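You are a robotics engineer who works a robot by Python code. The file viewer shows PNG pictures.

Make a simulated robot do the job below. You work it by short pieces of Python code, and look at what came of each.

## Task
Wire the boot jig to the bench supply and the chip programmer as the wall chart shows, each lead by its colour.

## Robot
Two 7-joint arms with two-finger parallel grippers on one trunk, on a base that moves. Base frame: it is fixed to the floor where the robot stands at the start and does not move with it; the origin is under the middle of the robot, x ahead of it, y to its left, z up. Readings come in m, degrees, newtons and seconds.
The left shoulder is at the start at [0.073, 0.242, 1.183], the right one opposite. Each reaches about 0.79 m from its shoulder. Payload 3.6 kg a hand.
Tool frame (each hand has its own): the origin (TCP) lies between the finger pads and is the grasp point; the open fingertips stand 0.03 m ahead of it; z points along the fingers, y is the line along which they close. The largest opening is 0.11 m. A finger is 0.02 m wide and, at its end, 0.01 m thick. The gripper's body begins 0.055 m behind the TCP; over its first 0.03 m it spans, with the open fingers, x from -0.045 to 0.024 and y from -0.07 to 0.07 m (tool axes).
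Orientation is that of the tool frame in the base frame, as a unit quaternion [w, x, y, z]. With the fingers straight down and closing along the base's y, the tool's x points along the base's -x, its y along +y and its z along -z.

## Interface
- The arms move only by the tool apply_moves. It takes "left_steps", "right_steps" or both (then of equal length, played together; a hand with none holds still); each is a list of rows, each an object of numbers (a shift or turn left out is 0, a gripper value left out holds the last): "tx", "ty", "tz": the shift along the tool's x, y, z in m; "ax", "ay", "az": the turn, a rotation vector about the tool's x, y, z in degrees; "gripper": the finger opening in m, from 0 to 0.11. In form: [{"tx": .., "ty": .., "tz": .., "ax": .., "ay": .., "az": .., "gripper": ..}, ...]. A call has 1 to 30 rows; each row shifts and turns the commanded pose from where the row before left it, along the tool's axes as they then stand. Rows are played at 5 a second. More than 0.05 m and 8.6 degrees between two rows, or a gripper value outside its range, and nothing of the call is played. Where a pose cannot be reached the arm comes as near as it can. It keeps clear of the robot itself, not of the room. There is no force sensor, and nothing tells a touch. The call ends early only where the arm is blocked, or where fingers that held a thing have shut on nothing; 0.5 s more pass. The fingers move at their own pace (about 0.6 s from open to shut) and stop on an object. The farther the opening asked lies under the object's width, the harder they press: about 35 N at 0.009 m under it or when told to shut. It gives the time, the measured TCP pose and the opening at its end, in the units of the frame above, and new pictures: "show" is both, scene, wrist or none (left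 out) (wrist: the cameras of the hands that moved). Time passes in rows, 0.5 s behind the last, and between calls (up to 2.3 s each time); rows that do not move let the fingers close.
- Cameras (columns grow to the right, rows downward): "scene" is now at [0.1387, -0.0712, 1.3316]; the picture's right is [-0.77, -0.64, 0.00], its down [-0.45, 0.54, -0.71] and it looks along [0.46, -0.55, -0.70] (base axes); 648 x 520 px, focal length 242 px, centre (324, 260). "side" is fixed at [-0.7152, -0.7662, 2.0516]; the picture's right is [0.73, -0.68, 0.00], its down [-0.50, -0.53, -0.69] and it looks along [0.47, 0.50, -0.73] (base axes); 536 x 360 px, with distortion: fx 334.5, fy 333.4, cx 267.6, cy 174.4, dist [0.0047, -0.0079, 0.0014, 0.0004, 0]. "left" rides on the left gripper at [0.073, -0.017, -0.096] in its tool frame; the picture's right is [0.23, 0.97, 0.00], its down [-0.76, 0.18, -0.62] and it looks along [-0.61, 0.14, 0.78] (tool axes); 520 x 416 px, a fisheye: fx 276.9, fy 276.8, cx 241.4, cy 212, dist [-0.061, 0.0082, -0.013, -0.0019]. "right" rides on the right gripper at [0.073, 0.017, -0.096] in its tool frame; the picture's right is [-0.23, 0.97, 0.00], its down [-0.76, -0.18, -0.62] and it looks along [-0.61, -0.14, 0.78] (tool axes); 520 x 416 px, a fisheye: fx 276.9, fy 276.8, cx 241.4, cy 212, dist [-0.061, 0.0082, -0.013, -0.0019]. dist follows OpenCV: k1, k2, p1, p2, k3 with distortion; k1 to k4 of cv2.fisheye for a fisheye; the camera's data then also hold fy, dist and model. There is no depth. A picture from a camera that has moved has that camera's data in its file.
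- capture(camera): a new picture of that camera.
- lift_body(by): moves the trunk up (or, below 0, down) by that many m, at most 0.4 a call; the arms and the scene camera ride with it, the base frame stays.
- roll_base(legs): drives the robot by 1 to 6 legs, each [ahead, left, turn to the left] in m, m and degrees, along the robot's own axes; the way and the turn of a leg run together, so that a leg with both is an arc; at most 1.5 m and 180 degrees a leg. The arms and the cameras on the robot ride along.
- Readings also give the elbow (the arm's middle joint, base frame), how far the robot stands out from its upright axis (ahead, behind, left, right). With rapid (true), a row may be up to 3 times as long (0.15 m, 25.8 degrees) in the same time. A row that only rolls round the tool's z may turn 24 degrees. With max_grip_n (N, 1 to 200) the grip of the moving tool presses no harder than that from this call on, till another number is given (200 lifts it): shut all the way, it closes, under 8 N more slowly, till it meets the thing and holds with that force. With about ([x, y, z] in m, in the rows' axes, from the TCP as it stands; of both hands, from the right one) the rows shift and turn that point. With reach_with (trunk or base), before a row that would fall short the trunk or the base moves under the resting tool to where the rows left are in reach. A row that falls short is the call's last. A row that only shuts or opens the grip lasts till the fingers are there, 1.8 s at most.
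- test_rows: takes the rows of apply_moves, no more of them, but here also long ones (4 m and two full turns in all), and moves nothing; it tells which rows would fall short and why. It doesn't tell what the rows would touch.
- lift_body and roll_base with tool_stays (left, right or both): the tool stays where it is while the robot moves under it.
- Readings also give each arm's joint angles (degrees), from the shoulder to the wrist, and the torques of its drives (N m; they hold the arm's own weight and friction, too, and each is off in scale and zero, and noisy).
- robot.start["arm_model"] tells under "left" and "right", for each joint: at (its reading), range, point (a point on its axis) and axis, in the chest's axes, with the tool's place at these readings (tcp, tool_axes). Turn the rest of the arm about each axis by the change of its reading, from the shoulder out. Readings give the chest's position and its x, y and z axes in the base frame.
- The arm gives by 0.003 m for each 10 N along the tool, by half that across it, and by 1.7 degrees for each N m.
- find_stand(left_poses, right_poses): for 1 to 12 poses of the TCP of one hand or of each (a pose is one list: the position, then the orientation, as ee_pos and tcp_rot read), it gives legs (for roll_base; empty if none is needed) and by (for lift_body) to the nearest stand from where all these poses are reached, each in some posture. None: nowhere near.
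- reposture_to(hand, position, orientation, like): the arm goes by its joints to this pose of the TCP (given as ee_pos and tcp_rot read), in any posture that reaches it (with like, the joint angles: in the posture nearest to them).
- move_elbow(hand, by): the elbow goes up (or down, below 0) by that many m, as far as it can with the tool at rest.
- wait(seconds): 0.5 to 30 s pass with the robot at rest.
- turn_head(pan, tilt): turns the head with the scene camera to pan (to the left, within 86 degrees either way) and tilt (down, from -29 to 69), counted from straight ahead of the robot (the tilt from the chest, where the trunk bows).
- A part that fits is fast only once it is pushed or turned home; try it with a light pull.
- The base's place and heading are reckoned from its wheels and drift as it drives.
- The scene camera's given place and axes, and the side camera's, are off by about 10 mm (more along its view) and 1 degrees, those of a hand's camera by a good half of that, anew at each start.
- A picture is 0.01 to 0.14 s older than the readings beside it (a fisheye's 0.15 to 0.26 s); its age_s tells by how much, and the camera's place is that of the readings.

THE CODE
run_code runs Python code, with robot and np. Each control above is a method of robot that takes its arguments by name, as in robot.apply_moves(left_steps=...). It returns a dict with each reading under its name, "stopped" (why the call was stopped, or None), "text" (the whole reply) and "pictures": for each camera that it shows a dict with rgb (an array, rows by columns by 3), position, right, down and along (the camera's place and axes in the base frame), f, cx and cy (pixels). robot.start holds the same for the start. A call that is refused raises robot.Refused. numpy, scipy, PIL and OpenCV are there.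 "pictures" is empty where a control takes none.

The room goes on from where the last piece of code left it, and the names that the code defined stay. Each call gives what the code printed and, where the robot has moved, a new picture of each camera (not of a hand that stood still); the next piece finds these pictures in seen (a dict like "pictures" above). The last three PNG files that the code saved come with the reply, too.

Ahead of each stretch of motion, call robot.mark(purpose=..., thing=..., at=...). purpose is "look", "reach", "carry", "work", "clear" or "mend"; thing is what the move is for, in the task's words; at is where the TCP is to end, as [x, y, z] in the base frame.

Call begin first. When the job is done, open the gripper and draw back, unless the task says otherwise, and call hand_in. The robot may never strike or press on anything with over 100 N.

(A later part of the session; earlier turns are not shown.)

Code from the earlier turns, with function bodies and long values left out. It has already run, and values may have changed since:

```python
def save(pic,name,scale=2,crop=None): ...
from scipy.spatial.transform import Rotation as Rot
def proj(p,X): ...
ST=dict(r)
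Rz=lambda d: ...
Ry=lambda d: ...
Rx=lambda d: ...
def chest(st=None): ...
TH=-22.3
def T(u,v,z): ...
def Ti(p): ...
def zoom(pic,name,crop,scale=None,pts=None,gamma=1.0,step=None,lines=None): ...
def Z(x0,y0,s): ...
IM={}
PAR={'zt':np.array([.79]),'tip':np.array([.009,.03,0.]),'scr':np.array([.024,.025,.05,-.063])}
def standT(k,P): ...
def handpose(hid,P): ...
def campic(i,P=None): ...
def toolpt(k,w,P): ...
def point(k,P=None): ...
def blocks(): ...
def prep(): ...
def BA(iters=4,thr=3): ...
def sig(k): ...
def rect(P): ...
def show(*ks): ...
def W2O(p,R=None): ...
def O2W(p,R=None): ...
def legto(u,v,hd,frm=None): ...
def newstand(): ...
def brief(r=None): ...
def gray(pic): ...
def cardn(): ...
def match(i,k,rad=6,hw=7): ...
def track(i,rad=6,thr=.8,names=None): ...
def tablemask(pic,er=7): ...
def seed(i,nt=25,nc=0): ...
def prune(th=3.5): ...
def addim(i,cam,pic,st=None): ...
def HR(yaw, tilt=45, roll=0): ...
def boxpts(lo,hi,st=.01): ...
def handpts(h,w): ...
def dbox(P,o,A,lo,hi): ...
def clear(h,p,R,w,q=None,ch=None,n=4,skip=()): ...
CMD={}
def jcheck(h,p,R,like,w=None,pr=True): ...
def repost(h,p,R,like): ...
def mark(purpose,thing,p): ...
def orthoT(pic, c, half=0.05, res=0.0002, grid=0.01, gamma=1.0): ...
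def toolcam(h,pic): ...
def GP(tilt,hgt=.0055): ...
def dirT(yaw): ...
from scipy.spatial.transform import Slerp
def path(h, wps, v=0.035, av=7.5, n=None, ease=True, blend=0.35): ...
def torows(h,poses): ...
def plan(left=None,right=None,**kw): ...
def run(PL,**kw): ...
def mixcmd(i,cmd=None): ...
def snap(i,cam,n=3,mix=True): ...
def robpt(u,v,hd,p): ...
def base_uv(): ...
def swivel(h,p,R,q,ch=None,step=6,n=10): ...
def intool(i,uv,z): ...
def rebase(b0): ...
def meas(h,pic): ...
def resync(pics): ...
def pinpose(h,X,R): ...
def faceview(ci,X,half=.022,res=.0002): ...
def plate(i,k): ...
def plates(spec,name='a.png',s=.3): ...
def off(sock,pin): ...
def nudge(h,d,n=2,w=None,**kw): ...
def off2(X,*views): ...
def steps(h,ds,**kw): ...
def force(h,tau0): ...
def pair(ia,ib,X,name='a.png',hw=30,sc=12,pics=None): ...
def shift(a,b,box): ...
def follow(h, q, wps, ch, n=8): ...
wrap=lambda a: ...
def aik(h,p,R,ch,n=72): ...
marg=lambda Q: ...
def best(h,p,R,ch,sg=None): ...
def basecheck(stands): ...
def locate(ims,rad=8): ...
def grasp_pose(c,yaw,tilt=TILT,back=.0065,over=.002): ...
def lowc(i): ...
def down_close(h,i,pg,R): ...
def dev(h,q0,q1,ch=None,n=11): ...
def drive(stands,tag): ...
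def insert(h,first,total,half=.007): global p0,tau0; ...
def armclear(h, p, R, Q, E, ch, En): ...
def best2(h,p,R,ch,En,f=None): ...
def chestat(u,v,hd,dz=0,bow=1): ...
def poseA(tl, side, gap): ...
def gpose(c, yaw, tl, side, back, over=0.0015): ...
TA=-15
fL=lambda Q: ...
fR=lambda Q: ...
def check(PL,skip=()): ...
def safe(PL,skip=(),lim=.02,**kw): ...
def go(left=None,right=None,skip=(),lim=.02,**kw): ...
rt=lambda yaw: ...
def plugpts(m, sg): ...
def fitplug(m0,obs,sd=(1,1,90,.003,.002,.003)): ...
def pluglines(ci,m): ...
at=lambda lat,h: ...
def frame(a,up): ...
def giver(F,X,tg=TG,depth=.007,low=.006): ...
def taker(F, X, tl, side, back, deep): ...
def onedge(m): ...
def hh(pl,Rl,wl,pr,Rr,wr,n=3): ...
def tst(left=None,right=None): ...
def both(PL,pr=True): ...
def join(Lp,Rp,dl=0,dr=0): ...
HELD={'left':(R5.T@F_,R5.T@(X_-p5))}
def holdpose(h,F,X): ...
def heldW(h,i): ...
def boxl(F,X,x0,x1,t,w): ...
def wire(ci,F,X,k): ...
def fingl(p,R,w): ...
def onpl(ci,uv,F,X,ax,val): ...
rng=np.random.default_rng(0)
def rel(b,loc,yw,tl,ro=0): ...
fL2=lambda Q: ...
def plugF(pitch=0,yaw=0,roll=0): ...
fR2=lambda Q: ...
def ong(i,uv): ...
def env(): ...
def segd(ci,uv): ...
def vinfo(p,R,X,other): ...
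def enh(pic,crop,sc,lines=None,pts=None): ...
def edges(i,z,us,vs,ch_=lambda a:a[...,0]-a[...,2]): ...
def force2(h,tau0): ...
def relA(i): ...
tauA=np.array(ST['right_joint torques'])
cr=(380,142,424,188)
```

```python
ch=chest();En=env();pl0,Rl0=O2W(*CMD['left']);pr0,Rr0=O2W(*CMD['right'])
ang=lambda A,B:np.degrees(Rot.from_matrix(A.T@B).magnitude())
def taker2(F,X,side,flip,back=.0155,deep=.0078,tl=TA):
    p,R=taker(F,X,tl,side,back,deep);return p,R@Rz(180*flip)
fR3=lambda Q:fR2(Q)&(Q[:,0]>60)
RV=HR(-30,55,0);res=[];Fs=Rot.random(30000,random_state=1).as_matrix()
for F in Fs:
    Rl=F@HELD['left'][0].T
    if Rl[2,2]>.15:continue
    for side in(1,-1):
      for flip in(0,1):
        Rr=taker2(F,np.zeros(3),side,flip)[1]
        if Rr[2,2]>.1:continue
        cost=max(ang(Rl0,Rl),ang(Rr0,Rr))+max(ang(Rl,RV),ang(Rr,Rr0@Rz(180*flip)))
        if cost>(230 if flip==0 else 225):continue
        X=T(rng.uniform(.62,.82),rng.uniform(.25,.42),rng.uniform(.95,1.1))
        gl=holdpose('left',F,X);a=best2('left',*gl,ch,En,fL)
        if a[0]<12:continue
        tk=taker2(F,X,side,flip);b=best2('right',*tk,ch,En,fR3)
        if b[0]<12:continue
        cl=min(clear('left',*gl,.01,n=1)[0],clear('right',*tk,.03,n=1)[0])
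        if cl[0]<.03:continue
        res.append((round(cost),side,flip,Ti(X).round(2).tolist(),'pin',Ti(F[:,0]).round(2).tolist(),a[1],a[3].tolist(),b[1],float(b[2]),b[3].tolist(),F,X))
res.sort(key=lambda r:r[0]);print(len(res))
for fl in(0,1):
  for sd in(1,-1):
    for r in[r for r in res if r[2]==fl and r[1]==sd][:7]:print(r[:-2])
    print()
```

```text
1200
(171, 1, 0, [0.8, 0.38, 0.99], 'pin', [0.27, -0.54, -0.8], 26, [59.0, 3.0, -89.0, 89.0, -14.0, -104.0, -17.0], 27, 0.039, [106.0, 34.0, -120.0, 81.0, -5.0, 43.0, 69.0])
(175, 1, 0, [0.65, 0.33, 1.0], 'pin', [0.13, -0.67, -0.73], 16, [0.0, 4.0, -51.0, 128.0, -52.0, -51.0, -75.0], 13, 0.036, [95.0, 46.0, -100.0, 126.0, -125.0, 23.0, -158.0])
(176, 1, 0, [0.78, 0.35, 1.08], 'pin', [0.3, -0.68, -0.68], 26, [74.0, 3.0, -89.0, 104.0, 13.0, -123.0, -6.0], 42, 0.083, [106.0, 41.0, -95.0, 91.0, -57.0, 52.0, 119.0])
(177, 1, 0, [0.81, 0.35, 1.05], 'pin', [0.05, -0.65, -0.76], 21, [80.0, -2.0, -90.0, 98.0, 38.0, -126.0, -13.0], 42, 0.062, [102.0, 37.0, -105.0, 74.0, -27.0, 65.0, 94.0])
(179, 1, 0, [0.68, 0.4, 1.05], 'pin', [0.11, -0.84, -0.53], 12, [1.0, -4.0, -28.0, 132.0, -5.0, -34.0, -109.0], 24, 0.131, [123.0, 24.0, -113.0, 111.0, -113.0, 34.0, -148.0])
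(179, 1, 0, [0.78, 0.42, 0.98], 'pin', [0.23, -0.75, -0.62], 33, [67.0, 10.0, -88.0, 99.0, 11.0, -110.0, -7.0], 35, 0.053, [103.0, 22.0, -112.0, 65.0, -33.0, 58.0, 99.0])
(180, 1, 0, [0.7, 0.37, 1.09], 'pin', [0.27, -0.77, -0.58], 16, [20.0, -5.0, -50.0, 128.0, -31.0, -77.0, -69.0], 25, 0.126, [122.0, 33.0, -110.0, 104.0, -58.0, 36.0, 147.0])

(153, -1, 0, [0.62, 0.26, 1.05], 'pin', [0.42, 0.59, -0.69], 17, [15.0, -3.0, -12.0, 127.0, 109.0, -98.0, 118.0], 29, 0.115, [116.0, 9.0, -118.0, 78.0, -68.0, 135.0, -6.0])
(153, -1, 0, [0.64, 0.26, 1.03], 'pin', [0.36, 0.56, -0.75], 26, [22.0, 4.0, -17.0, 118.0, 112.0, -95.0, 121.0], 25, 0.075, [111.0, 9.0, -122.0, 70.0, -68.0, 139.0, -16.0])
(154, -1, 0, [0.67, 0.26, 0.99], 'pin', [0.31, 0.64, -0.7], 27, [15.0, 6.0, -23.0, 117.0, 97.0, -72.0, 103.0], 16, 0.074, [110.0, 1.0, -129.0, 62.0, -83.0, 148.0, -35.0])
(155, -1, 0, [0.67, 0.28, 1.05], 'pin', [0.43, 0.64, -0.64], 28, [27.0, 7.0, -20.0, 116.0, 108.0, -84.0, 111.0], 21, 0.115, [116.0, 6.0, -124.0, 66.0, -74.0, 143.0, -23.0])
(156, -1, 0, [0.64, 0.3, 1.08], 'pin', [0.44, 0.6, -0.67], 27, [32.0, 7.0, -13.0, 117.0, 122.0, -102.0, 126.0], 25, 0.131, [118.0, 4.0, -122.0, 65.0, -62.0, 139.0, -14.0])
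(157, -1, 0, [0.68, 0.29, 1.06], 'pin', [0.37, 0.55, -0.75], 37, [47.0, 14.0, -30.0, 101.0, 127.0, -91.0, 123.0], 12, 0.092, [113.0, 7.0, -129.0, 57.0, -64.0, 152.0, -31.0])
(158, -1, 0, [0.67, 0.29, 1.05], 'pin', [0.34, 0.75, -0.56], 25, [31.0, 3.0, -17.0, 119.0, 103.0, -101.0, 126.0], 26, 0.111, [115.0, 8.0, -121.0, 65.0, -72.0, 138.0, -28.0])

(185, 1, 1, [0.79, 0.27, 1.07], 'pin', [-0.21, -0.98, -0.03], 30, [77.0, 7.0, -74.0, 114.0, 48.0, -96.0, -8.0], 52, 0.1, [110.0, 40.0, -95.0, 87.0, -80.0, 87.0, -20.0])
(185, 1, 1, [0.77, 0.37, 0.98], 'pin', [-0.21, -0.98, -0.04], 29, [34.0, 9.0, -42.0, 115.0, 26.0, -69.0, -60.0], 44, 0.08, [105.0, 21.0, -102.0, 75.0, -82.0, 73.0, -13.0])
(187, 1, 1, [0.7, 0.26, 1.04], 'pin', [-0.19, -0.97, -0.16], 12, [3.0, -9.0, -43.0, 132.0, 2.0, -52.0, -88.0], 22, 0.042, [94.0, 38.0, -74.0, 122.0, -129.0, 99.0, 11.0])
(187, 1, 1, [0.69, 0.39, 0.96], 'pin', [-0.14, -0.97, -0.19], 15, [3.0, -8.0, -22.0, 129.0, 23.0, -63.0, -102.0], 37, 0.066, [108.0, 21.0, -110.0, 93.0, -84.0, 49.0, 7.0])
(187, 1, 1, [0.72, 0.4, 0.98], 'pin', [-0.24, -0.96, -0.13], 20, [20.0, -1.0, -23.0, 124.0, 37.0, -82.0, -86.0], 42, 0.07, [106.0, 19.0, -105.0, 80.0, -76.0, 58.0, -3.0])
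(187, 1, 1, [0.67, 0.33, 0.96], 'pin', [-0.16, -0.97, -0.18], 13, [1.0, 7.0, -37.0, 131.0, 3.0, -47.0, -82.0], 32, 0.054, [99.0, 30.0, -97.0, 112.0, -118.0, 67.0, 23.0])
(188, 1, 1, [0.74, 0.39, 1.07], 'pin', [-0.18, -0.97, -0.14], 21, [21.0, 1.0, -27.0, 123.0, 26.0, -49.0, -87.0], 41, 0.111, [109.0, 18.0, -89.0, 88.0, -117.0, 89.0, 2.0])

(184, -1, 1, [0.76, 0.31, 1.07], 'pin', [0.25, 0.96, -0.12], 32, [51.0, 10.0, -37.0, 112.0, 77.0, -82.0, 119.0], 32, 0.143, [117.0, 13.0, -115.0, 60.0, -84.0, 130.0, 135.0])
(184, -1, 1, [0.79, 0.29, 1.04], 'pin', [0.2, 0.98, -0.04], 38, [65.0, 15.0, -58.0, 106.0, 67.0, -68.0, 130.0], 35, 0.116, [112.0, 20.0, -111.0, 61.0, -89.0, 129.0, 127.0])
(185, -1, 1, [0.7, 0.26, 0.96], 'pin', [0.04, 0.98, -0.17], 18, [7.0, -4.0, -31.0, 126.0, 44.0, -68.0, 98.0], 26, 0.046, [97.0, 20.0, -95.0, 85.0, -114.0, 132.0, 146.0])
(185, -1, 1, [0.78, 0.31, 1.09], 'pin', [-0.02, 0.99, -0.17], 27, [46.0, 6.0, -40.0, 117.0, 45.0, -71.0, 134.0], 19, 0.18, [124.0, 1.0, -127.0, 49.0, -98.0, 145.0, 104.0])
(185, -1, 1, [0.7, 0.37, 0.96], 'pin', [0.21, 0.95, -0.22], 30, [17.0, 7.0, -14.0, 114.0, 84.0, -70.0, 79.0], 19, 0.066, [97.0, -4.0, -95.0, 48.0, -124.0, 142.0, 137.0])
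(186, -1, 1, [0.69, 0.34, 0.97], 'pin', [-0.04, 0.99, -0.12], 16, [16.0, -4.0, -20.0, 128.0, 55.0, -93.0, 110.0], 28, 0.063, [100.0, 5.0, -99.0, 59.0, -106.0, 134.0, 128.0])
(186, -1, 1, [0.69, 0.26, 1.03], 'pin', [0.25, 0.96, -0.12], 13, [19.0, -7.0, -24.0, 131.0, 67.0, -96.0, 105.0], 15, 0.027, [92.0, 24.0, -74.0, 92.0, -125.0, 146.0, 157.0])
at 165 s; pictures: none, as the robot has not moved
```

```python
JD=point('jD').copy();out=[]
for fl in(0,1):
    pI,RI=taker2(plugF(),JD+T(-.012,0,0),1,fl);print(fl,Ti(pI),best2('right',pI,RI,ch,En,fR3),clear('right',pI+T(.012,0,0),RI,.012,n=3))
    tc=toolcam('right',IM['R55']['pic']);Fh,Xh=RI.T@plugF(),RI.T@(JD+T(-.012,0,0)-pI)
    L_=wire(tc,Fh,Xh,'C')+[proj(tc,(JD+np.array([T(0,a*w_,b*h_) for a,b in[(1,1),(1,-1),(-1,-1),(-1,1),(1,1)]])-pI)@RI) for w_,h_ in[(.0045,.0016),(.013,.011)]]
    L_+=[proj(tc,(np.array([T(.895,v,z) for v in np.linspace(.241,.411,20)])-pI)@RI) for z in(.872,.8)]+[proj(tc,(np.array([T(u,v,.872) for u in np.linspace(.895,.95,20)])-pI)@RI) for v in(.241,.411)]
    L_+=[proj(tc,[[x,s*.006,z] for z in(-.05,0,.03)]) for x in(-.01,.01) for s in(1,-1)]
    out.append(zoom(IM['R55']['pic'],None,(130,90,340,300),4,lines=L_))
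save(np.hstack(out),'a.png',1)
def Fof(yaw,pitch,roll):return Rz(TH+yaw)@Ry(pitch)@Rx(roll)
exitR=[(pr0+T(-.004,0,.045),Rr0),(T(.868,.22,.97),Rr0),(T(.85,.3,1.07),Rr0)]
res=[]
for k in range(700):
    a=(rng.uniform(-125,-80),rng.uniform(-15,20),rng.uniform(50,95));X=T(rng.uniform(.7,.84),rng.uniform(.28,.4),rng.uniform(.92,1.02));F=Fof(*a)
    gl=holdpose('left',F,X);tk=taker2(F,X,1,1)
    cl=min(clear('left',*gl,.01,n=1)[0],clear('right',*tk,.03,n=1)[0])
    if cl[0]<.045:continue
    fl_=follow('left',ST['left_joint angles'],[gl],ch);fr_=follow('right',ST['right_joint angles'],exitR[1:]+[tk],ch,4)
    if fl_[1] or fr_[1]:continue
    cl=min(clear('left',*gl,.01,fl_[0],n=1)[0],clear('right',*tk,.03,fr_[0],n=1)[0])
    cost=max(ang(Rl0,gl[1]),ang(Rr0,tk[1]))+max(ang(gl[1],RV),ang(tk[1],RI))
    res.append((min(fl_[2],fr_[2],cl[0]*600),round(cost),np.round(a).tolist(),Ti(X).round(3).tolist(),fl_[0].round().tolist(),fl_[2:],fr_[0].round().tolist(),fr_[2:],cl))
res.sort(key=lambda r:(-r[0],r[1]))
for r in res[:14]:print(r)
print(hh(*gl,.007,*tk,.028))
```

```text
0 [0.8651 0.2758 0.8623] (np.float64(14.0), 17, np.float64(0.023), array([ 101.,   17., -130.,   57.,  -71.,   78.,   39.]), array([0.79, 0.05, 1.18])) [(0.004, 'finger', 'jig'), (0.032, 'finger', 'table'), (0.036, 'finger', 'blkJ')]
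1 [0.8651 0.2758 0.8623] (np.float64(14.0), 17, np.float64(0.023), array([ 101.,   17., -130.,   57.,  -71.,   78., -141.]), array([0.79, 0.05, 1.18])) [(0.004, 'finger', 'jig'), (0.032, 'body', 'jig'), (0.032, 'finger', 'table')]
(18, 190, [-99.0, 14.0, 89.0], [0.725, 0.377, 0.942], [5.0, -1.0, -24.0, 112.0, 38.0, -23.0, -130.0], (18, 23), [106.0, 21.0, -108.0, 100.0, -120.0, 59.0, 26.0], (33, 59), (0.062, 'fore', 'card'))
(18, 191, [-107.0, 5.0, 85.0], [0.702, 0.386, 0.983], [7.0, -0.0, -17.0, 123.0, 51.0, -50.0, -115.0], (18, 50), [110.0, 15.0, -104.0, 93.0, -110.0, 71.0, 24.0], (33, 71), (0.107, 'fore', 'card'))
(18, 191, [-106.0, 6.0, 88.0], [0.703, 0.393, 0.96], [6.0, 3.0, -18.0, 118.0, 55.0, -38.0, -124.0], (18, 38), [109.0, 13.0, -106.0, 92.0, -113.0, 69.0, 26.0], (33, 69), (0.096, 'fore', 'card'))
(18, 193, [-119.0, 15.0, 86.0], [0.716, 0.353, 0.968], [13.0, 9.0, -25.0, 115.0, 68.0, -40.0, -137.0], (18, 40), [112.0, 23.0, -110.0, 110.0, -129.0, 66.0, 53.0], (33, 66), (0.082, 'body', 'card'))
(18, 195, [-124.0, 17.0, 76.0], [0.723, 0.4, 0.957], [20.0, 12.0, -20.0, 111.0, 73.0, -54.0, -132.0], (18, 54), [105.0, 22.0, -106.0, 100.0, -126.0, 57.0, 55.0], (33, 57), (0.063, 'fore', 'card'))
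(18, 196, [-120.0, 11.0, 87.0], [0.715, 0.376, 0.924], [14.0, 15.0, -26.0, 106.0, 87.0, -34.0, -152.0], (18, 34), [107.0, 16.0, -112.0, 100.0, -128.0, 65.0, 53.0], (33, 65), (0.06, 'body', 'table'))
(17, 187, [-114.0, 7.0, 71.0], [0.709, 0.393, 0.941], [13.0, 2.0, -17.0, 119.0, 53.0, -66.0, -111.0], (17, 66), [99.0, 21.0, -100.0, 91.0, -106.0, 60.0, 25.0], (33, 60), (0.043, 'fore', 'card'))
(17, 188, [-109.0, 10.0, 83.0], [0.735, 0.388, 0.924], [11.0, 3.0, -22.0, 109.0, 53.0, -35.0, -129.0], (17, 35), [102.0, 19.0, -106.0, 91.0, -115.0, 60.0, 26.0], (33, 60), (0.046, 'fore', 'card'))
(17, 189, [-111.0, 11.0, 86.0], [0.814, 0.399, 0.926], [26.0, 2.0, -27.0, 89.0, 68.0, -27.0, -145.0], (17, 27), [101.0, 19.0, -106.0, 78.0, -110.0, 60.0, 14.0], (33, 60), (0.04, 'fore', 'card'))
(17, 190, [-116.0, 12.0, 78.0], [0.7, 0.354, 0.937], [7.0, 5.0, -23.0, 120.0, 52.0, -49.0, -123.0], (17, 49), [104.0, 26.0, -106.0, 107.0, -123.0, 58.0, 46.0], (33, 58), (0.053, 'fore', 'card'))
(17, 191, [-104.0, 14.0, 91.0], [0.769, 0.343, 0.969], [11.0, -5.0, -27.0, 107.0, 42.0, -26.0, -133.0], (17, 26), [110.0, 28.0, -108.0, 103.0, -120.0, 62.0, 25.0], (33, 62), (0.063, 'body', 'card'))
(17, 191, [-117.0, 8.0, 80.0], [0.723, 0.393, 0.942], [14.0, 7.0, -19.0, 112.0, 66.0, -50.0, -125.0], (17, 50), [104.0, 18.0, -105.0, 92.0, -114.0, 63.0, 35.0], (33, 63), (0.062, 'fore', 'card'))
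(17, 192, [-104.0, 15.0, 92.0], [0.793, 0.364, 0.94], [19.0, 1.0, -31.0, 95.0, 52.0, -13.0, -143.0], (17, 13), [106.0, 26.0, -109.0, 96.0, -122.0, 58.0, 25.0], (33, 58), (0.043, 'fore', 'card'))
(17, 193, [-95.0, 9.0, 86.0], [0.715, 0.388, 0.928], [1.0, -6.0, -21.0, 114.0, 31.0, -27.0, -123.0], (17, 27), [103.0, 18.0, -105.0, 92.0, -112.0, 62.0, 13.0], (33, 62), (0.054, 'fore', 'card'))
[(0.0046, 'finger', 'finger'), (0.0198, 'body', 'body'), (0.0494, 'finger', 'body')]
at 165 s; pictures: a.png
```

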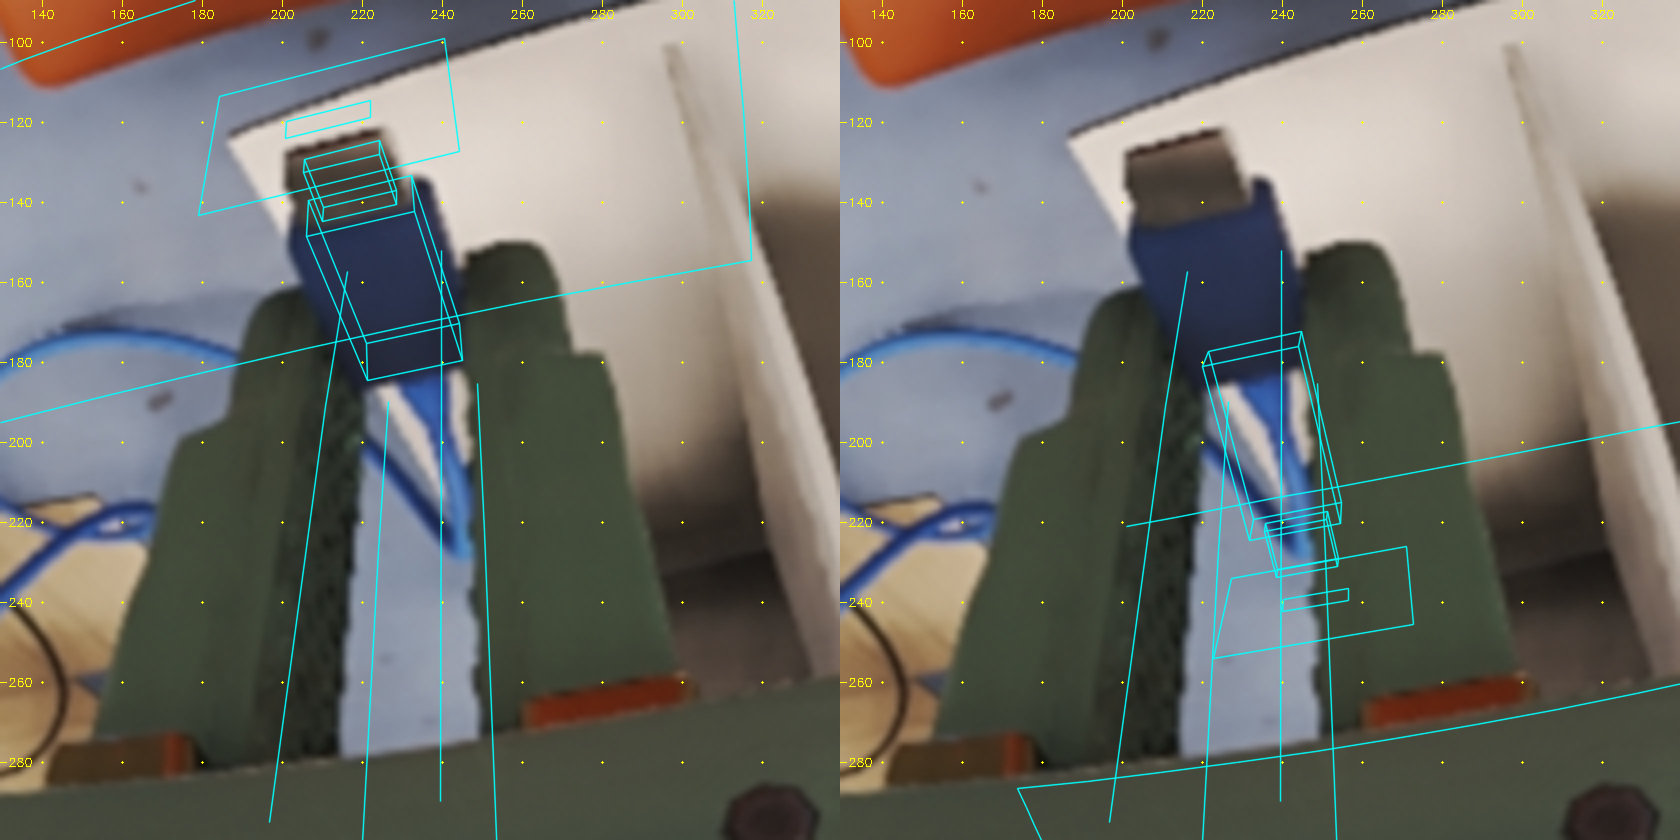

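```python
FH=Fof(-110,5,77);XH=T(.755,.37,.975)
gl=holdpose('left',FH,XH);tk=taker2(FH,XH,1,1,back=.017)
PR=[(*W2O(pr0+T(.0015,0,0),Rr0),.03)]*2+path('right',[(pr0+T(-.003,.002,.04),Rr0),(T(.872,.225,.965),Rz(8)@Rr0),(T(.85,.32,1.04),Rz(35)@Rr0),(tk[0]+.06*FH[:,1]+T(.01,-.005,0),tk[1]),(tk[0]+.035*FH[:,1],tk[1])],v=.03)
PLl=path('left',[(T(.775,.31,.93),Slerp([0,1],Rot.from_matrix([Rl0,gl[1]]))(.35).as_matrix()),gl],v=.03,av=7)
PL=join(PLl,PR,1,0);check(PL);both(PL)
print(robot.test_rows(**{h+'_steps':torows(h,ps[:30]) for h,ps in PL.items()})['text'],len(PLl),len(PR))
```

```text
left 21 rows; q [  15.   -9.  -18.  115.   45.  -62. -110.] err 0 [((0.039, 0), ('finger', 'jig')), ((0.041, 0), ('body', 'card')), ((0.05, 0), ('finger', 'table')), ((0.056, 1), ('finger', 'blkJ')), ((0.059, 0), ('wrist', 'card')), ((0.071, 0), ('body', 'table'))]
right 21 rows; q [ 108.   24.  -99.   88. -100.   73.    9.] err 0 [((0.007, 0), ('finger', 'prog')), ((0.017, 0), ('fore', 'card')), ((0.031, 0), ('finger', 'prop')), ((0.033, 0), ('finger', 'foot')), ((0.033, 0), ('finger', 'table')), ((0.037, 0), ('body', 'prog'))]
hand-hand [((0.0176, 20), ('finger', 'finger')), ((0.0462, 20), ('body', 'body')), ((0.0559, 20), ('body', 'finger')), ((0.0831, 20), ('finger', 'body')), ((0.0963, 20), ('wrist', 'body'))]
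every row is in reach 13 21
at 165 s; pictures: scene, side
```

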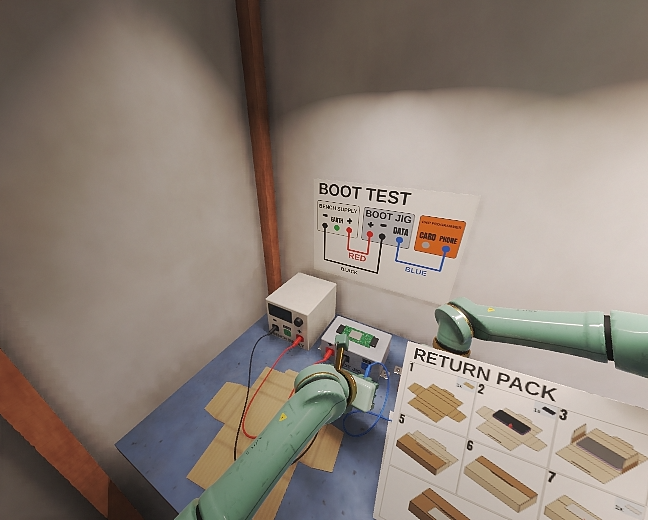

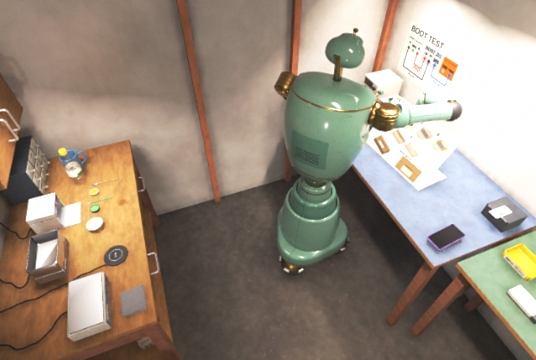

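```python
mark('clear','blue lead, large plug',pr0+T(-.002,.002,.04))
steps('right',[(.0015,0,0,.03),(0,0,0,.03),(-.0005,0,.007),(-.0015,0,.015),(-.0015,.002,.018)])
snap('L62','left',10);snap('R62','right',4)
zoom(IM['L62']['pic'],'a.png',(350,110,460,220),8,gamma=.55);save(enh(IM['L62']['pic'],(380,142,424,200),16),'b.png',1)
```

```text
t 166.1 base [0.3003, -0.0409, 14.3] chest [0.3561, -0.0263, 1.1861] out [0.571, 0.312, 0.303, 0.549]
left [0.8574, -0.0577, 0.875] uvz [0.8234 0.2651 0.875 ] w 0.0068 q [41.3, -9.0, -48.5, 79.7, 34.3, -67.6, -146.3] tau [12.01, -7.23, 2.69, 6.94, -0.01, 0.63, 0.2] elb [0.41 0.36 0.94]
right [0.8431, -0.2204, 0.9058] uvz [0.8713 0.1089 0.9058] w 0.0298 q [103.4, 53.0, -114.3, 90.8, -98.8, 89.3, 42.3] tau [11.3, -0.74, 7.67, -0.8, 0.18, 0.24, -0.04] elb [ 0.81 -0.14  1.19]
right err uvz mm [ 1.  -4.1  2.9] deg [-0.47 -0.12 -0.02]
at 166 s; pictures: scene, right, side, a.png, b.png
```

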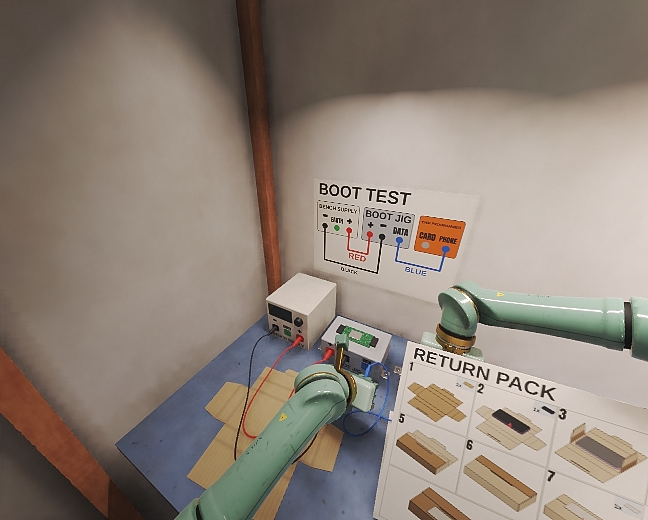

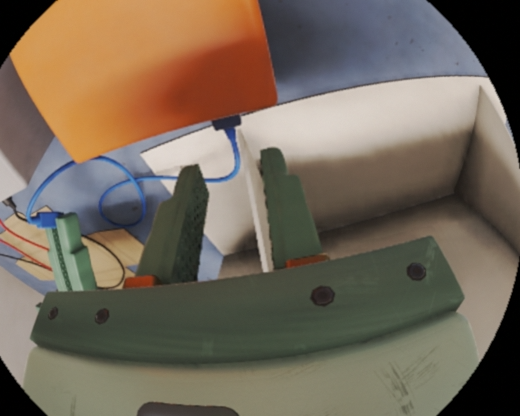

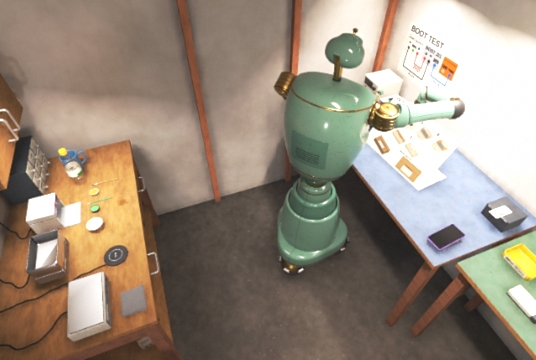

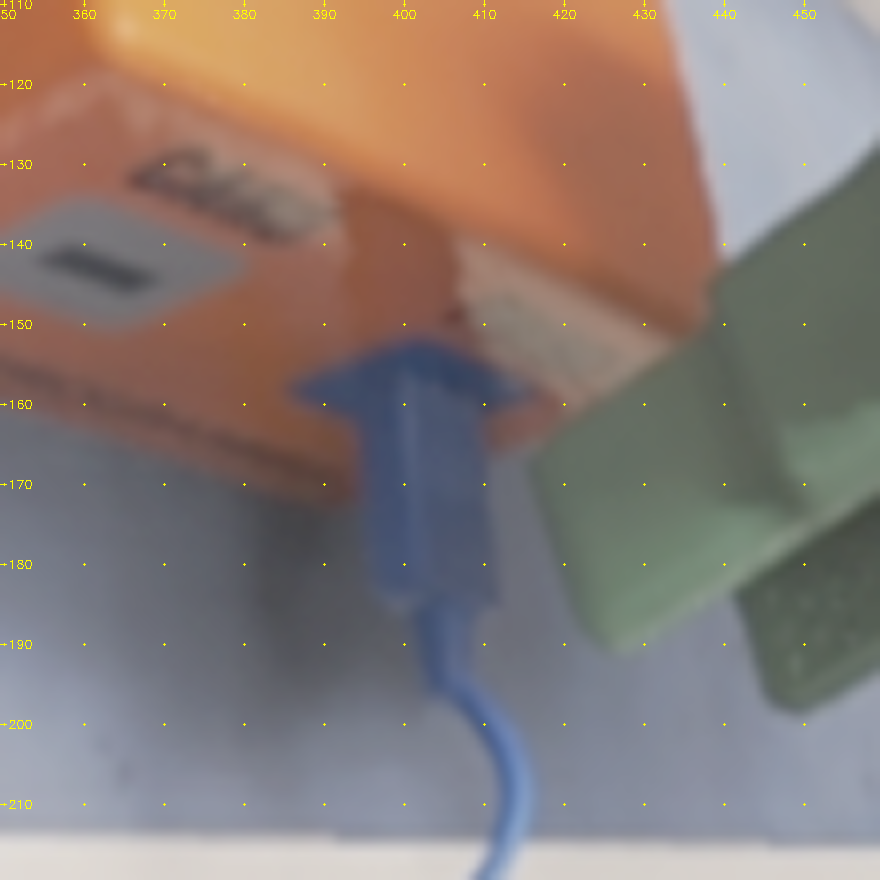

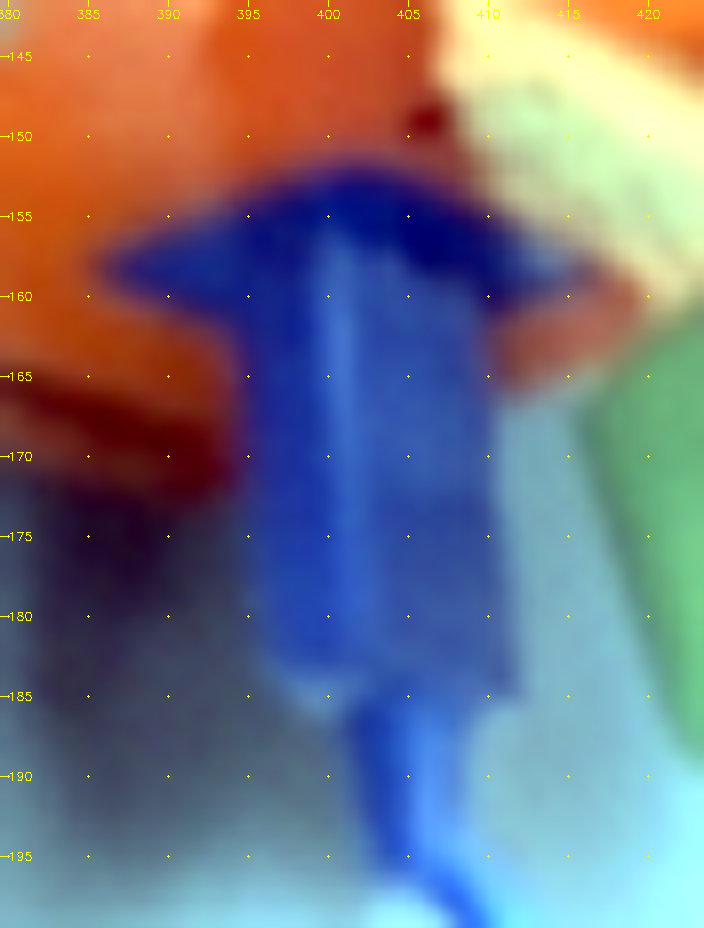

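```python
PR=path('right',[(T(.872,.225,.965),Rz(8)@Rr0,.027),(T(.85,.32,1.04),Rz(35)@Rr0),(tk[0]+.06*FH[:,1]+T(.012,-.006,0),Rz(-6)@tk[1]),(tk[0]+.032*FH[:,1],tk[1])],v=.03)
PLl=path('left',[(T(.775,.31,.93),Slerp([0,1],Rot.from_matrix([Rl0,gl[1]]))(.35).as_matrix()),gl],v=.03,av=7)
PL=join(PLl,PR,0,1);assert both(PL)>.012
mark('carry','blue lead, small plug, to the right hand',gl[0])
safe(PL,lim=.015)
snap('L63','left',5);snap('R63','right',5);snap('P63','scene')
F_,X_=heldW('left','L63')
zoom(IM['L63']['pic'],'a.png',(220,85,350,210),7,lines=wire(campic('L63'),F_,X_,'C')+[proj(campic('L63'),l) for l in fingl(*handpose('R63',PAR),ST['right_width'])],gamma=.7)
zoom(IM['R63']['pic'],'b.png',(170,100,300,230),7,lines=wire(campic('R63'),F_,X_,'C'),gamma=.8)
```

```text
hand-hand [((0.0154, 17), ('finger', 'finger')), ((0.0435, 17), ('body', 'body')), ((0.0572, 17), ('body', 'finger')), ((0.0801, 17), ('finger', 'body')), ((0.0945, 17), ('wrist', 'body'))]
left 18 rows; q [  15.   -9.  -18.  115.   45.  -62. -110.] err 0 [((0.044, 0), ('body', 'card')), ((0.045, 0), ('finger', 'jig')), ((0.056, 0), ('finger', 'blkJ')), ((0.056, 0), ('finger', 'table')), ((0.066, 0), ('wrist', 'card')), ((0.074, 0), ('body', 'table'))]
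right 18 rows; q [ 107.   24.  -99.   87. -100.   72.    9.] err 0 [((0.021, 0), ('finger', 'prog')), ((0.038, 0), ('finger', 'prop')), ((0.038, 0), ('fore', 'card')), ((0.052, 0), ('body', 'prop')), ((0.054, 2), ('body', 'card')), ((0.056, 4), ('finger', 'jig'))]
t 170.1 base [0.3003, -0.0409, 14.3] chest [0.3562, -0.0264, 1.1857] out [0.635, 0.312, 0.3, 0.411]
left [0.8062, 0.0787, 0.9794] uvz [0.7247 0.3722 0.9794] w 0.0068 q [16.4, -5.9, -20.2, 115.3, 44.0, -61.1, -106.8] tau [8.34, -4.29, -0.36, 6.85, 0.25, 0.93, 0.14] elb [0.3  0.32 0.88]
right [0.8524, 0.0679, 1.0337] uvz [0.7716 0.3796 1.0337] w 0.0268 q [108.3, 23.9, -99.5, 86.9, -99.2, 72.7, 9.0] tau [12.79, -0.28, 8.81, -1.51, -0.08, -0.6, 0.01] elb [0.8  0.02 1.23]
left err uvz mm [-2.3  0.4 -1.2] deg [ 0.4  -0.21 -0.09]
right err uvz mm [-0.   0.6  2.9] deg [-0.32 -0.21  0.16]
at 170 s; pictures: scene, right, left, side, a.png, b.png
```

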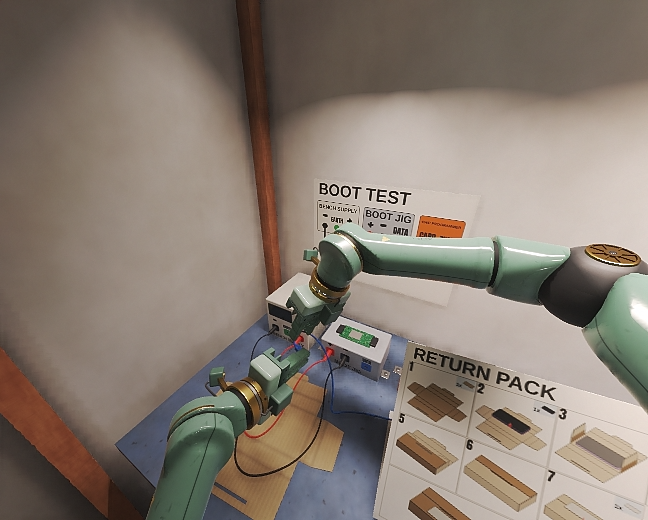

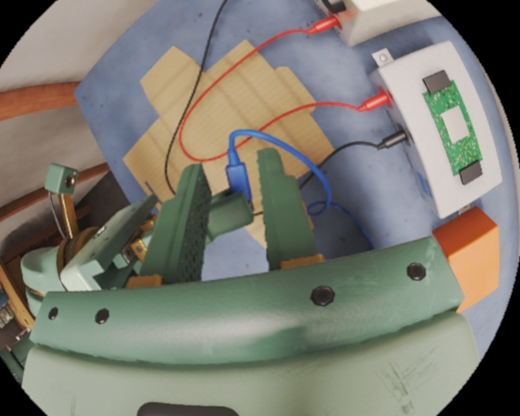

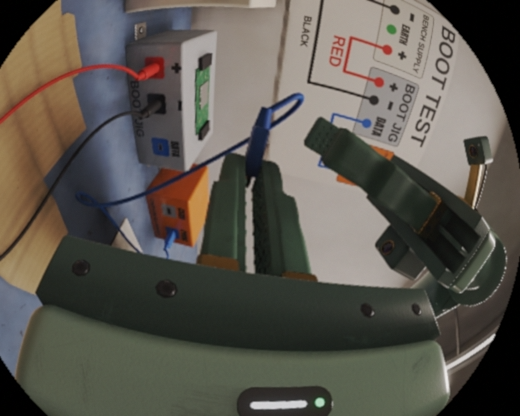

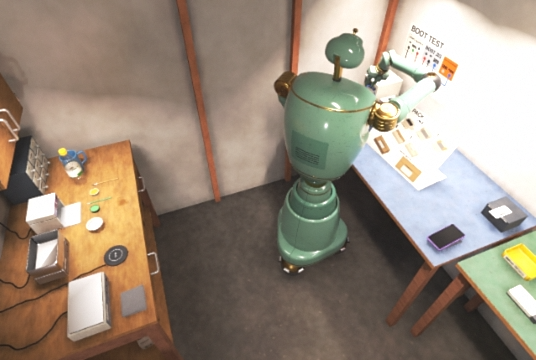

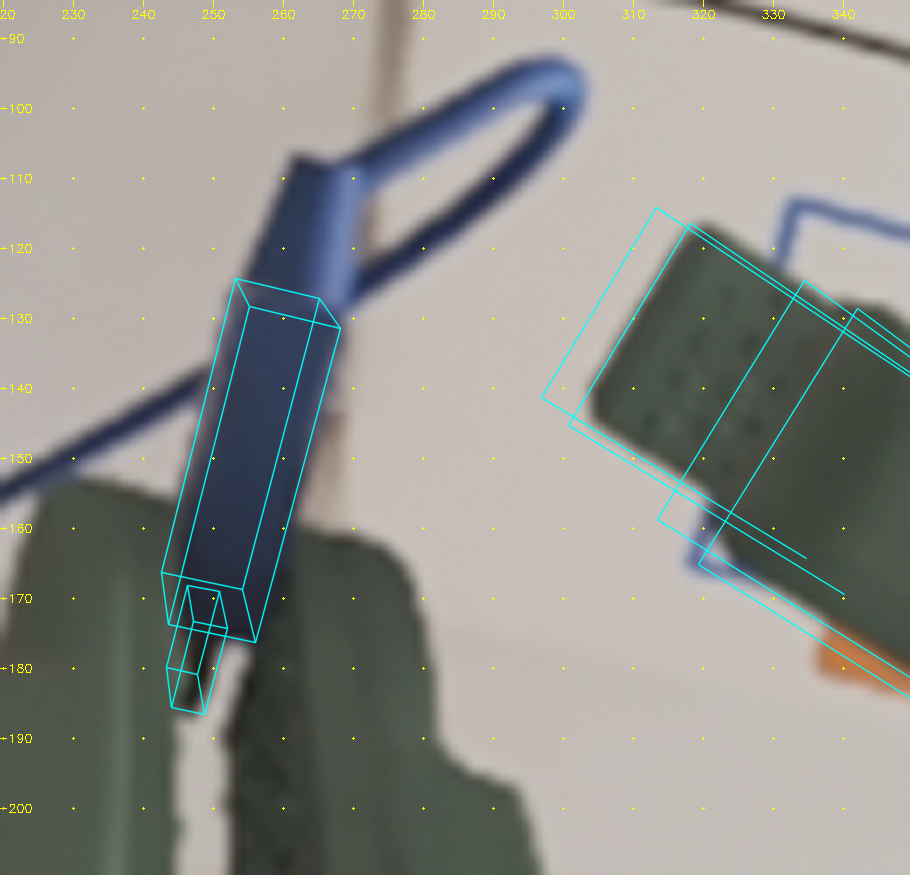

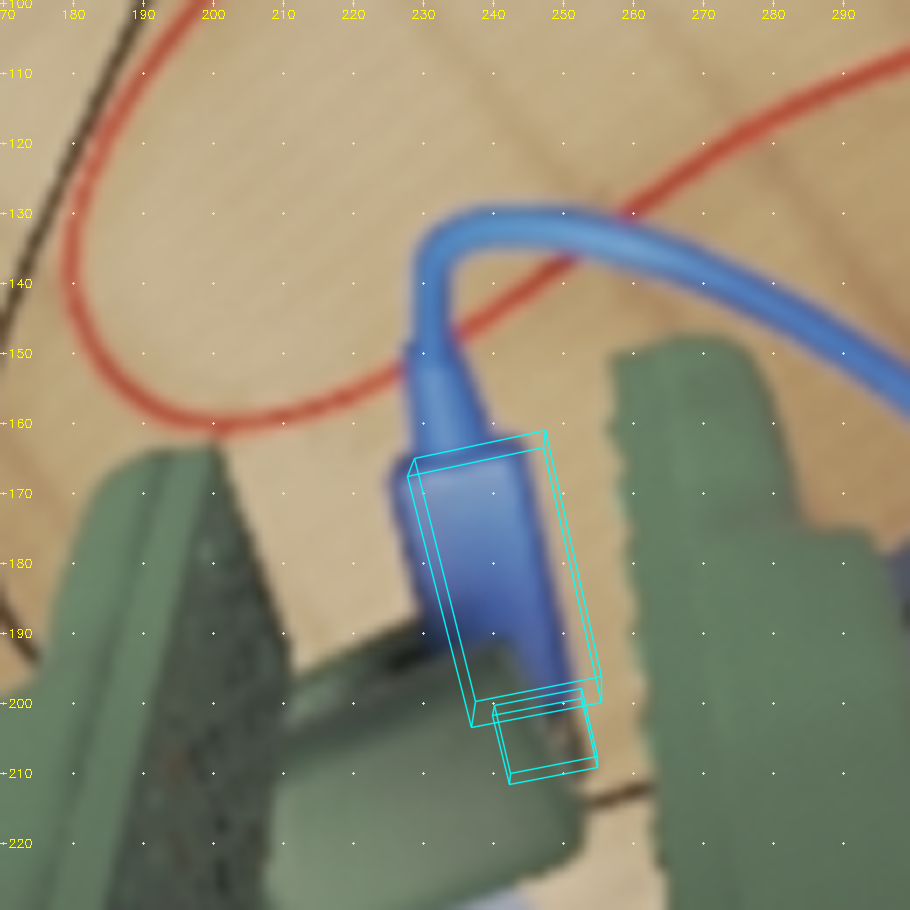

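```python
F_,X_=heldW('left','L63')
d=off2(X_+F_@[-.022,.008,0],('R63',(-2.7,.3),np.zeros(2)),('L63',(-4.8,-1.0),np.zeros(2)));print('in plug frame',F_.T@d*1000)
tk=taker2(F_,X_+d,1,1,back=.0155,deep=.008)
p5,R5=handpose('R63',PAR);pc,Rc=O2W(*CMD['right']);print('move in tool',R5.T@(tk[0]-p5),np.degrees(Rot.from_matrix(R5.T@tk[1]).as_rotvec()))
PL=plan(right=[(pc+tk[0]-p5,Rc@R5.T@tk[1])],v=.012);both(PL)
mark('reach','blue lead, small plug, from the left hand',tk[0])
safe(PL)
snap('L64','left',5);snap('R64','right',5)
F_,X_=heldW('left','L64')
zoom(IM['L64']['pic'],'a.png',(200,80,330,200),7,gamma=.55)
zoom(IM['R64']['pic'],'b.png',(170,120,300,250),7,lines=wire(toolcam('right',IM['R64']['pic']),tk[1].T@heldW('left','L63')[0],tk[1].T@(heldW('left','L63')[1]+d-tk[0]),'C'),gamma=.8)
```

```text
socket - pin uvz mm [-2.26  0.91 -2.32] res px [ 0.   -0.72  0.01  0.63] sd(.4px) [0.24 0.18 0.2 ]
in plug frame [ 1.0445 -2.7045  1.711 ]
move in tool [-0.0129 -0.002   0.0356] [0.3871 0.1369 0.1299]
hand-hand [((0.0022, 4), ('finger', 'finger')), ((0.0165, 4), ('body', 'body')), ((0.0447, 4), ('finger', 'body')), ((0.0529, 4), ('body', 'finger')), ((0.0731, 4), ('body', 'wrist'))]
right 5 rows; q [ 104.   24. -101.   88. -102.   68.   13.] err 0 [((0.069, 4), ('fore', 'card')), ((0.078, 4), ('upper', 'card')), ((0.093, 4), ('body', 'card')), ((0.109, 4), ('wrist', 'card')), ((0.123, 4), ('fore', 'prop')), ((0.126, 3), ('finger', 'supply'))]
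t 171.6 base [0.3003, -0.0409, 14.3] chest [0.356, -0.0262, 1.1857] out [0.63, 0.312, 0.3, 0.409]
left [0.8061, 0.0788, 0.9794] uvz [0.7246 0.3723 0.9794] w 0.0068 q [16.4, -5.9, -20.2, 115.3, 44.0, -61.0, -106.8] tau [8.6, -4.33, 0.28, 6.43, 0.37, 0.89, 0.15] elb [0.3  0.32 0.88]
right [0.8448, 0.0735, 0.9957] uvz [0.7624 0.3819 0.9957] w 0.0268 q [104.2, 23.5, -100.4, 87.9, -101.5, 68.6, 12.2] tau [12.97, -0.76, 8.66, -1.31, -0.13, -0.6, 0.02] elb [0.8  0.02 1.21]
right err uvz mm [ 0.6 -0.3  1.4] deg [ 0.07 -0.47  0.29]
at 172 s; pictures: scene, right, side, a.png, b.png
```

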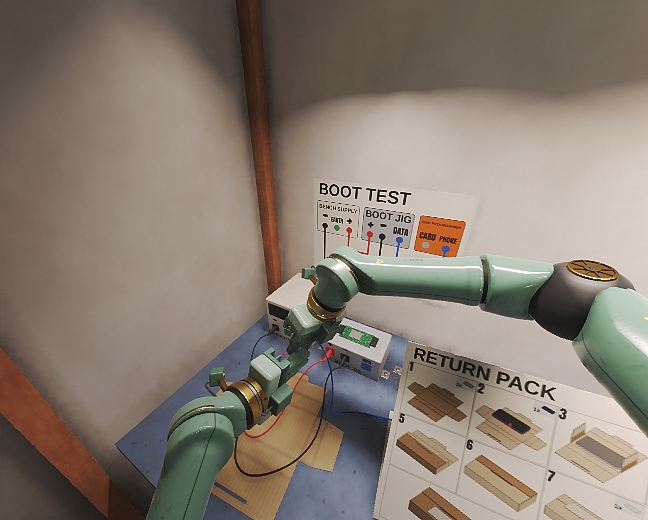

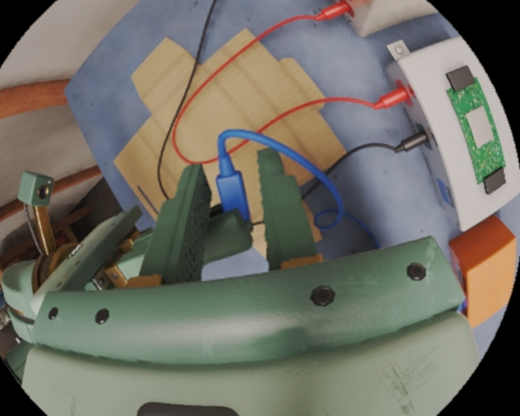

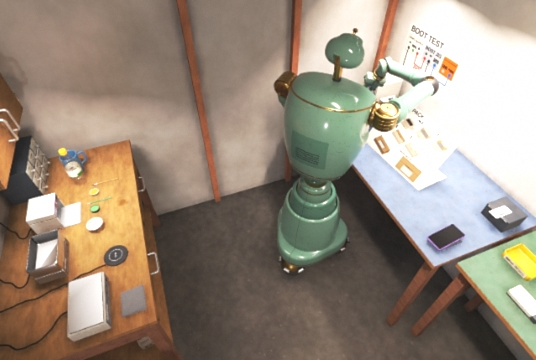

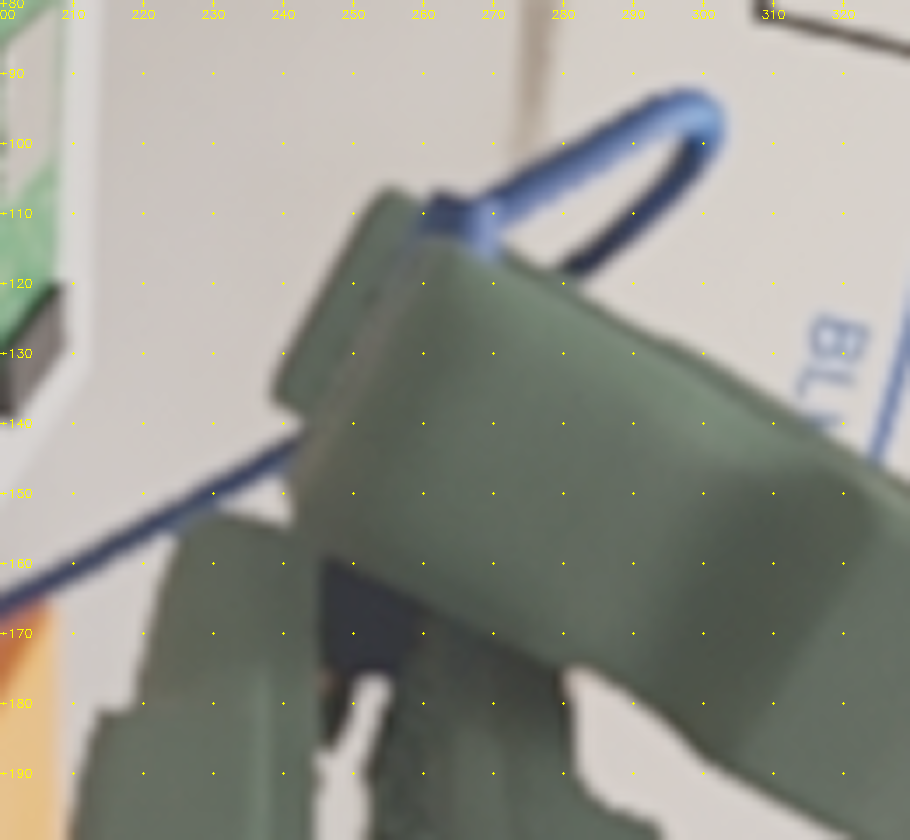

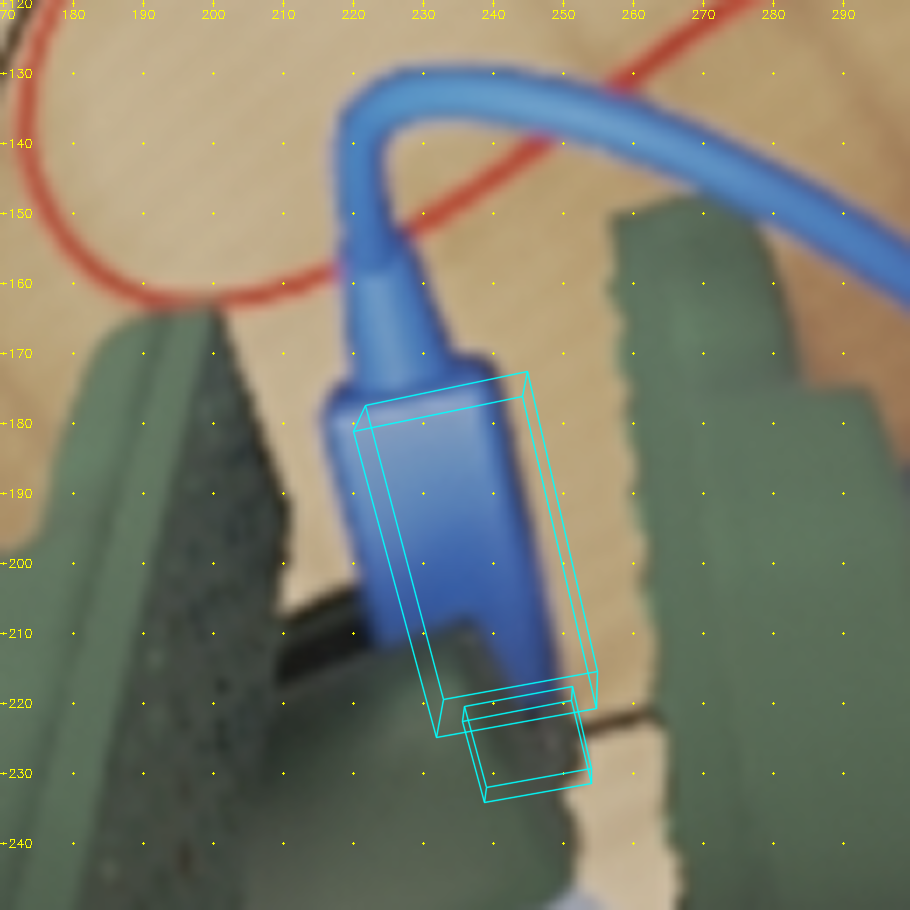

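```python
ci=campic('L64');z=Z(200,80,7)
for uv in[(325,555),(425,602),(570,667)]:print([(1000*onpl(ci,z(*uv),F_,X_,2,zz)).round(1) for zz in(.0205,.0225)])
for uv in[(268,400),(385,182)]:print('far tip',(1000*onpl(ci,z(*uv),F_,X_,2,-.021)).round(1))
print('front face top edge',1000*onpl(ci,z(372,674),F_,X_,2,.0055),'tongue tip',1000*onpl(ci,z(330,748),F_,X_,2,.0035))
tc=toolcam('right',IM['R64']['pic']);Fw,Xw=tk[1].T@heldW('left','L63')[0],tk[1].T@(heldW('left','L63')[1]+d-tk[0]);z=Z(170,120,7)
for uv in[(321,420),(368,630),(502,385),(560,690),(470,353),(340,384),(548,696)]:print(uv,(1000*onpl(tc,z(*uv),Fw,Xw,1,.0)).round(1))
```

```text
[array([-11.9,  -5.7,  20.5]), array([-12.5,  -5.9,  22.5])]
[array([-10.3,   1.3,  20.5]), array([-10.9,   0.9,  22.5])]
[array([-8.2, 11.6, 20.5]), array([-8.8, 11.1, 22.5])]
far tip [-12.6  -8.3 -21. ]
far tip [-32.9  -3.3 -21. ]
front face top edge [0.3004 1.6254 5.5   ] tongue tip [7.3961 0.3238 3.5   ]
(321, 420) [-24.4   0.    8.7]
(368, 630) [-8.   0.   9.5]
(502, 385) [-24.2   0.   -4.4]
(560, 690) [-0.4  0.  -3.4]
(470, 353) [-26.9   0.   -2.8]
(340, 384) [-26.7   0.    6.7]
(548, 696) [-0.1  0.  -2.4]
at 172 s; pictures: none, as the robot has not moved
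```

```python
pc,Rc=O2W(*CMD['right']);Q_=F_@Ry(-2.3)@F_.T;g_=pc+Rc@[-.004,0,.024]
p1=g_+Q_@(pc-g_)+F_@[-.0025,0,.0025];R1=Q_@Rc
mark('reach','blue lead, small plug, from the left hand',p1)
run({'right':[(*W2O(p1,R1),None),(*W2O(p1,R1),None),(*W2O(p1,R1),0.0)]})
snap('L65','left',5);snap('R65','right',5)
F_,X_=heldW('left','L65')
zoom(IM['L65']['pic'],'a.png',(200,80,330,200),7,gamma=.55)
zoom(IM['R65']['pic'],'b.png',(170,120,300,250),7,lines=wire(tc,Fw,Xw,'C'),gamma=.8)
```

```text
t 172.6 base [0.3003, -0.0409, 14.3] chest [0.3561, -0.0262, 1.1857] out [0.63, 0.312, 0.3, 0.405]
left [0.806, 0.0789, 0.9794] uvz [0.7244 0.3724 0.9794] w 0.0068 q [16.4, -5.8, -20.2, 115.3, 44.0, -61.0, -106.9] tau [8.75, -4.23, -0.32, 6.39, 0.44, 1.02, 0.17] elb [0.3  0.32 0.88]
right [0.8459, 0.0762, 0.997] uvz [0.7624 0.3848 0.997 ] w 0.012 q [104.8, 22.7, -100.7, 87.8, -102.5, 69.1, 15.1] tau [12.48, -0.39, 8.63, -0.57, 0.03, -0.52, 0.02] elb [0.8  0.02 1.21]
right err uvz mm [ 2.1 -0.5  1.9] deg [-0.57 -0.5  -0.05]
at 173 s; pictures: scene, right, side, a.png, b.png
```

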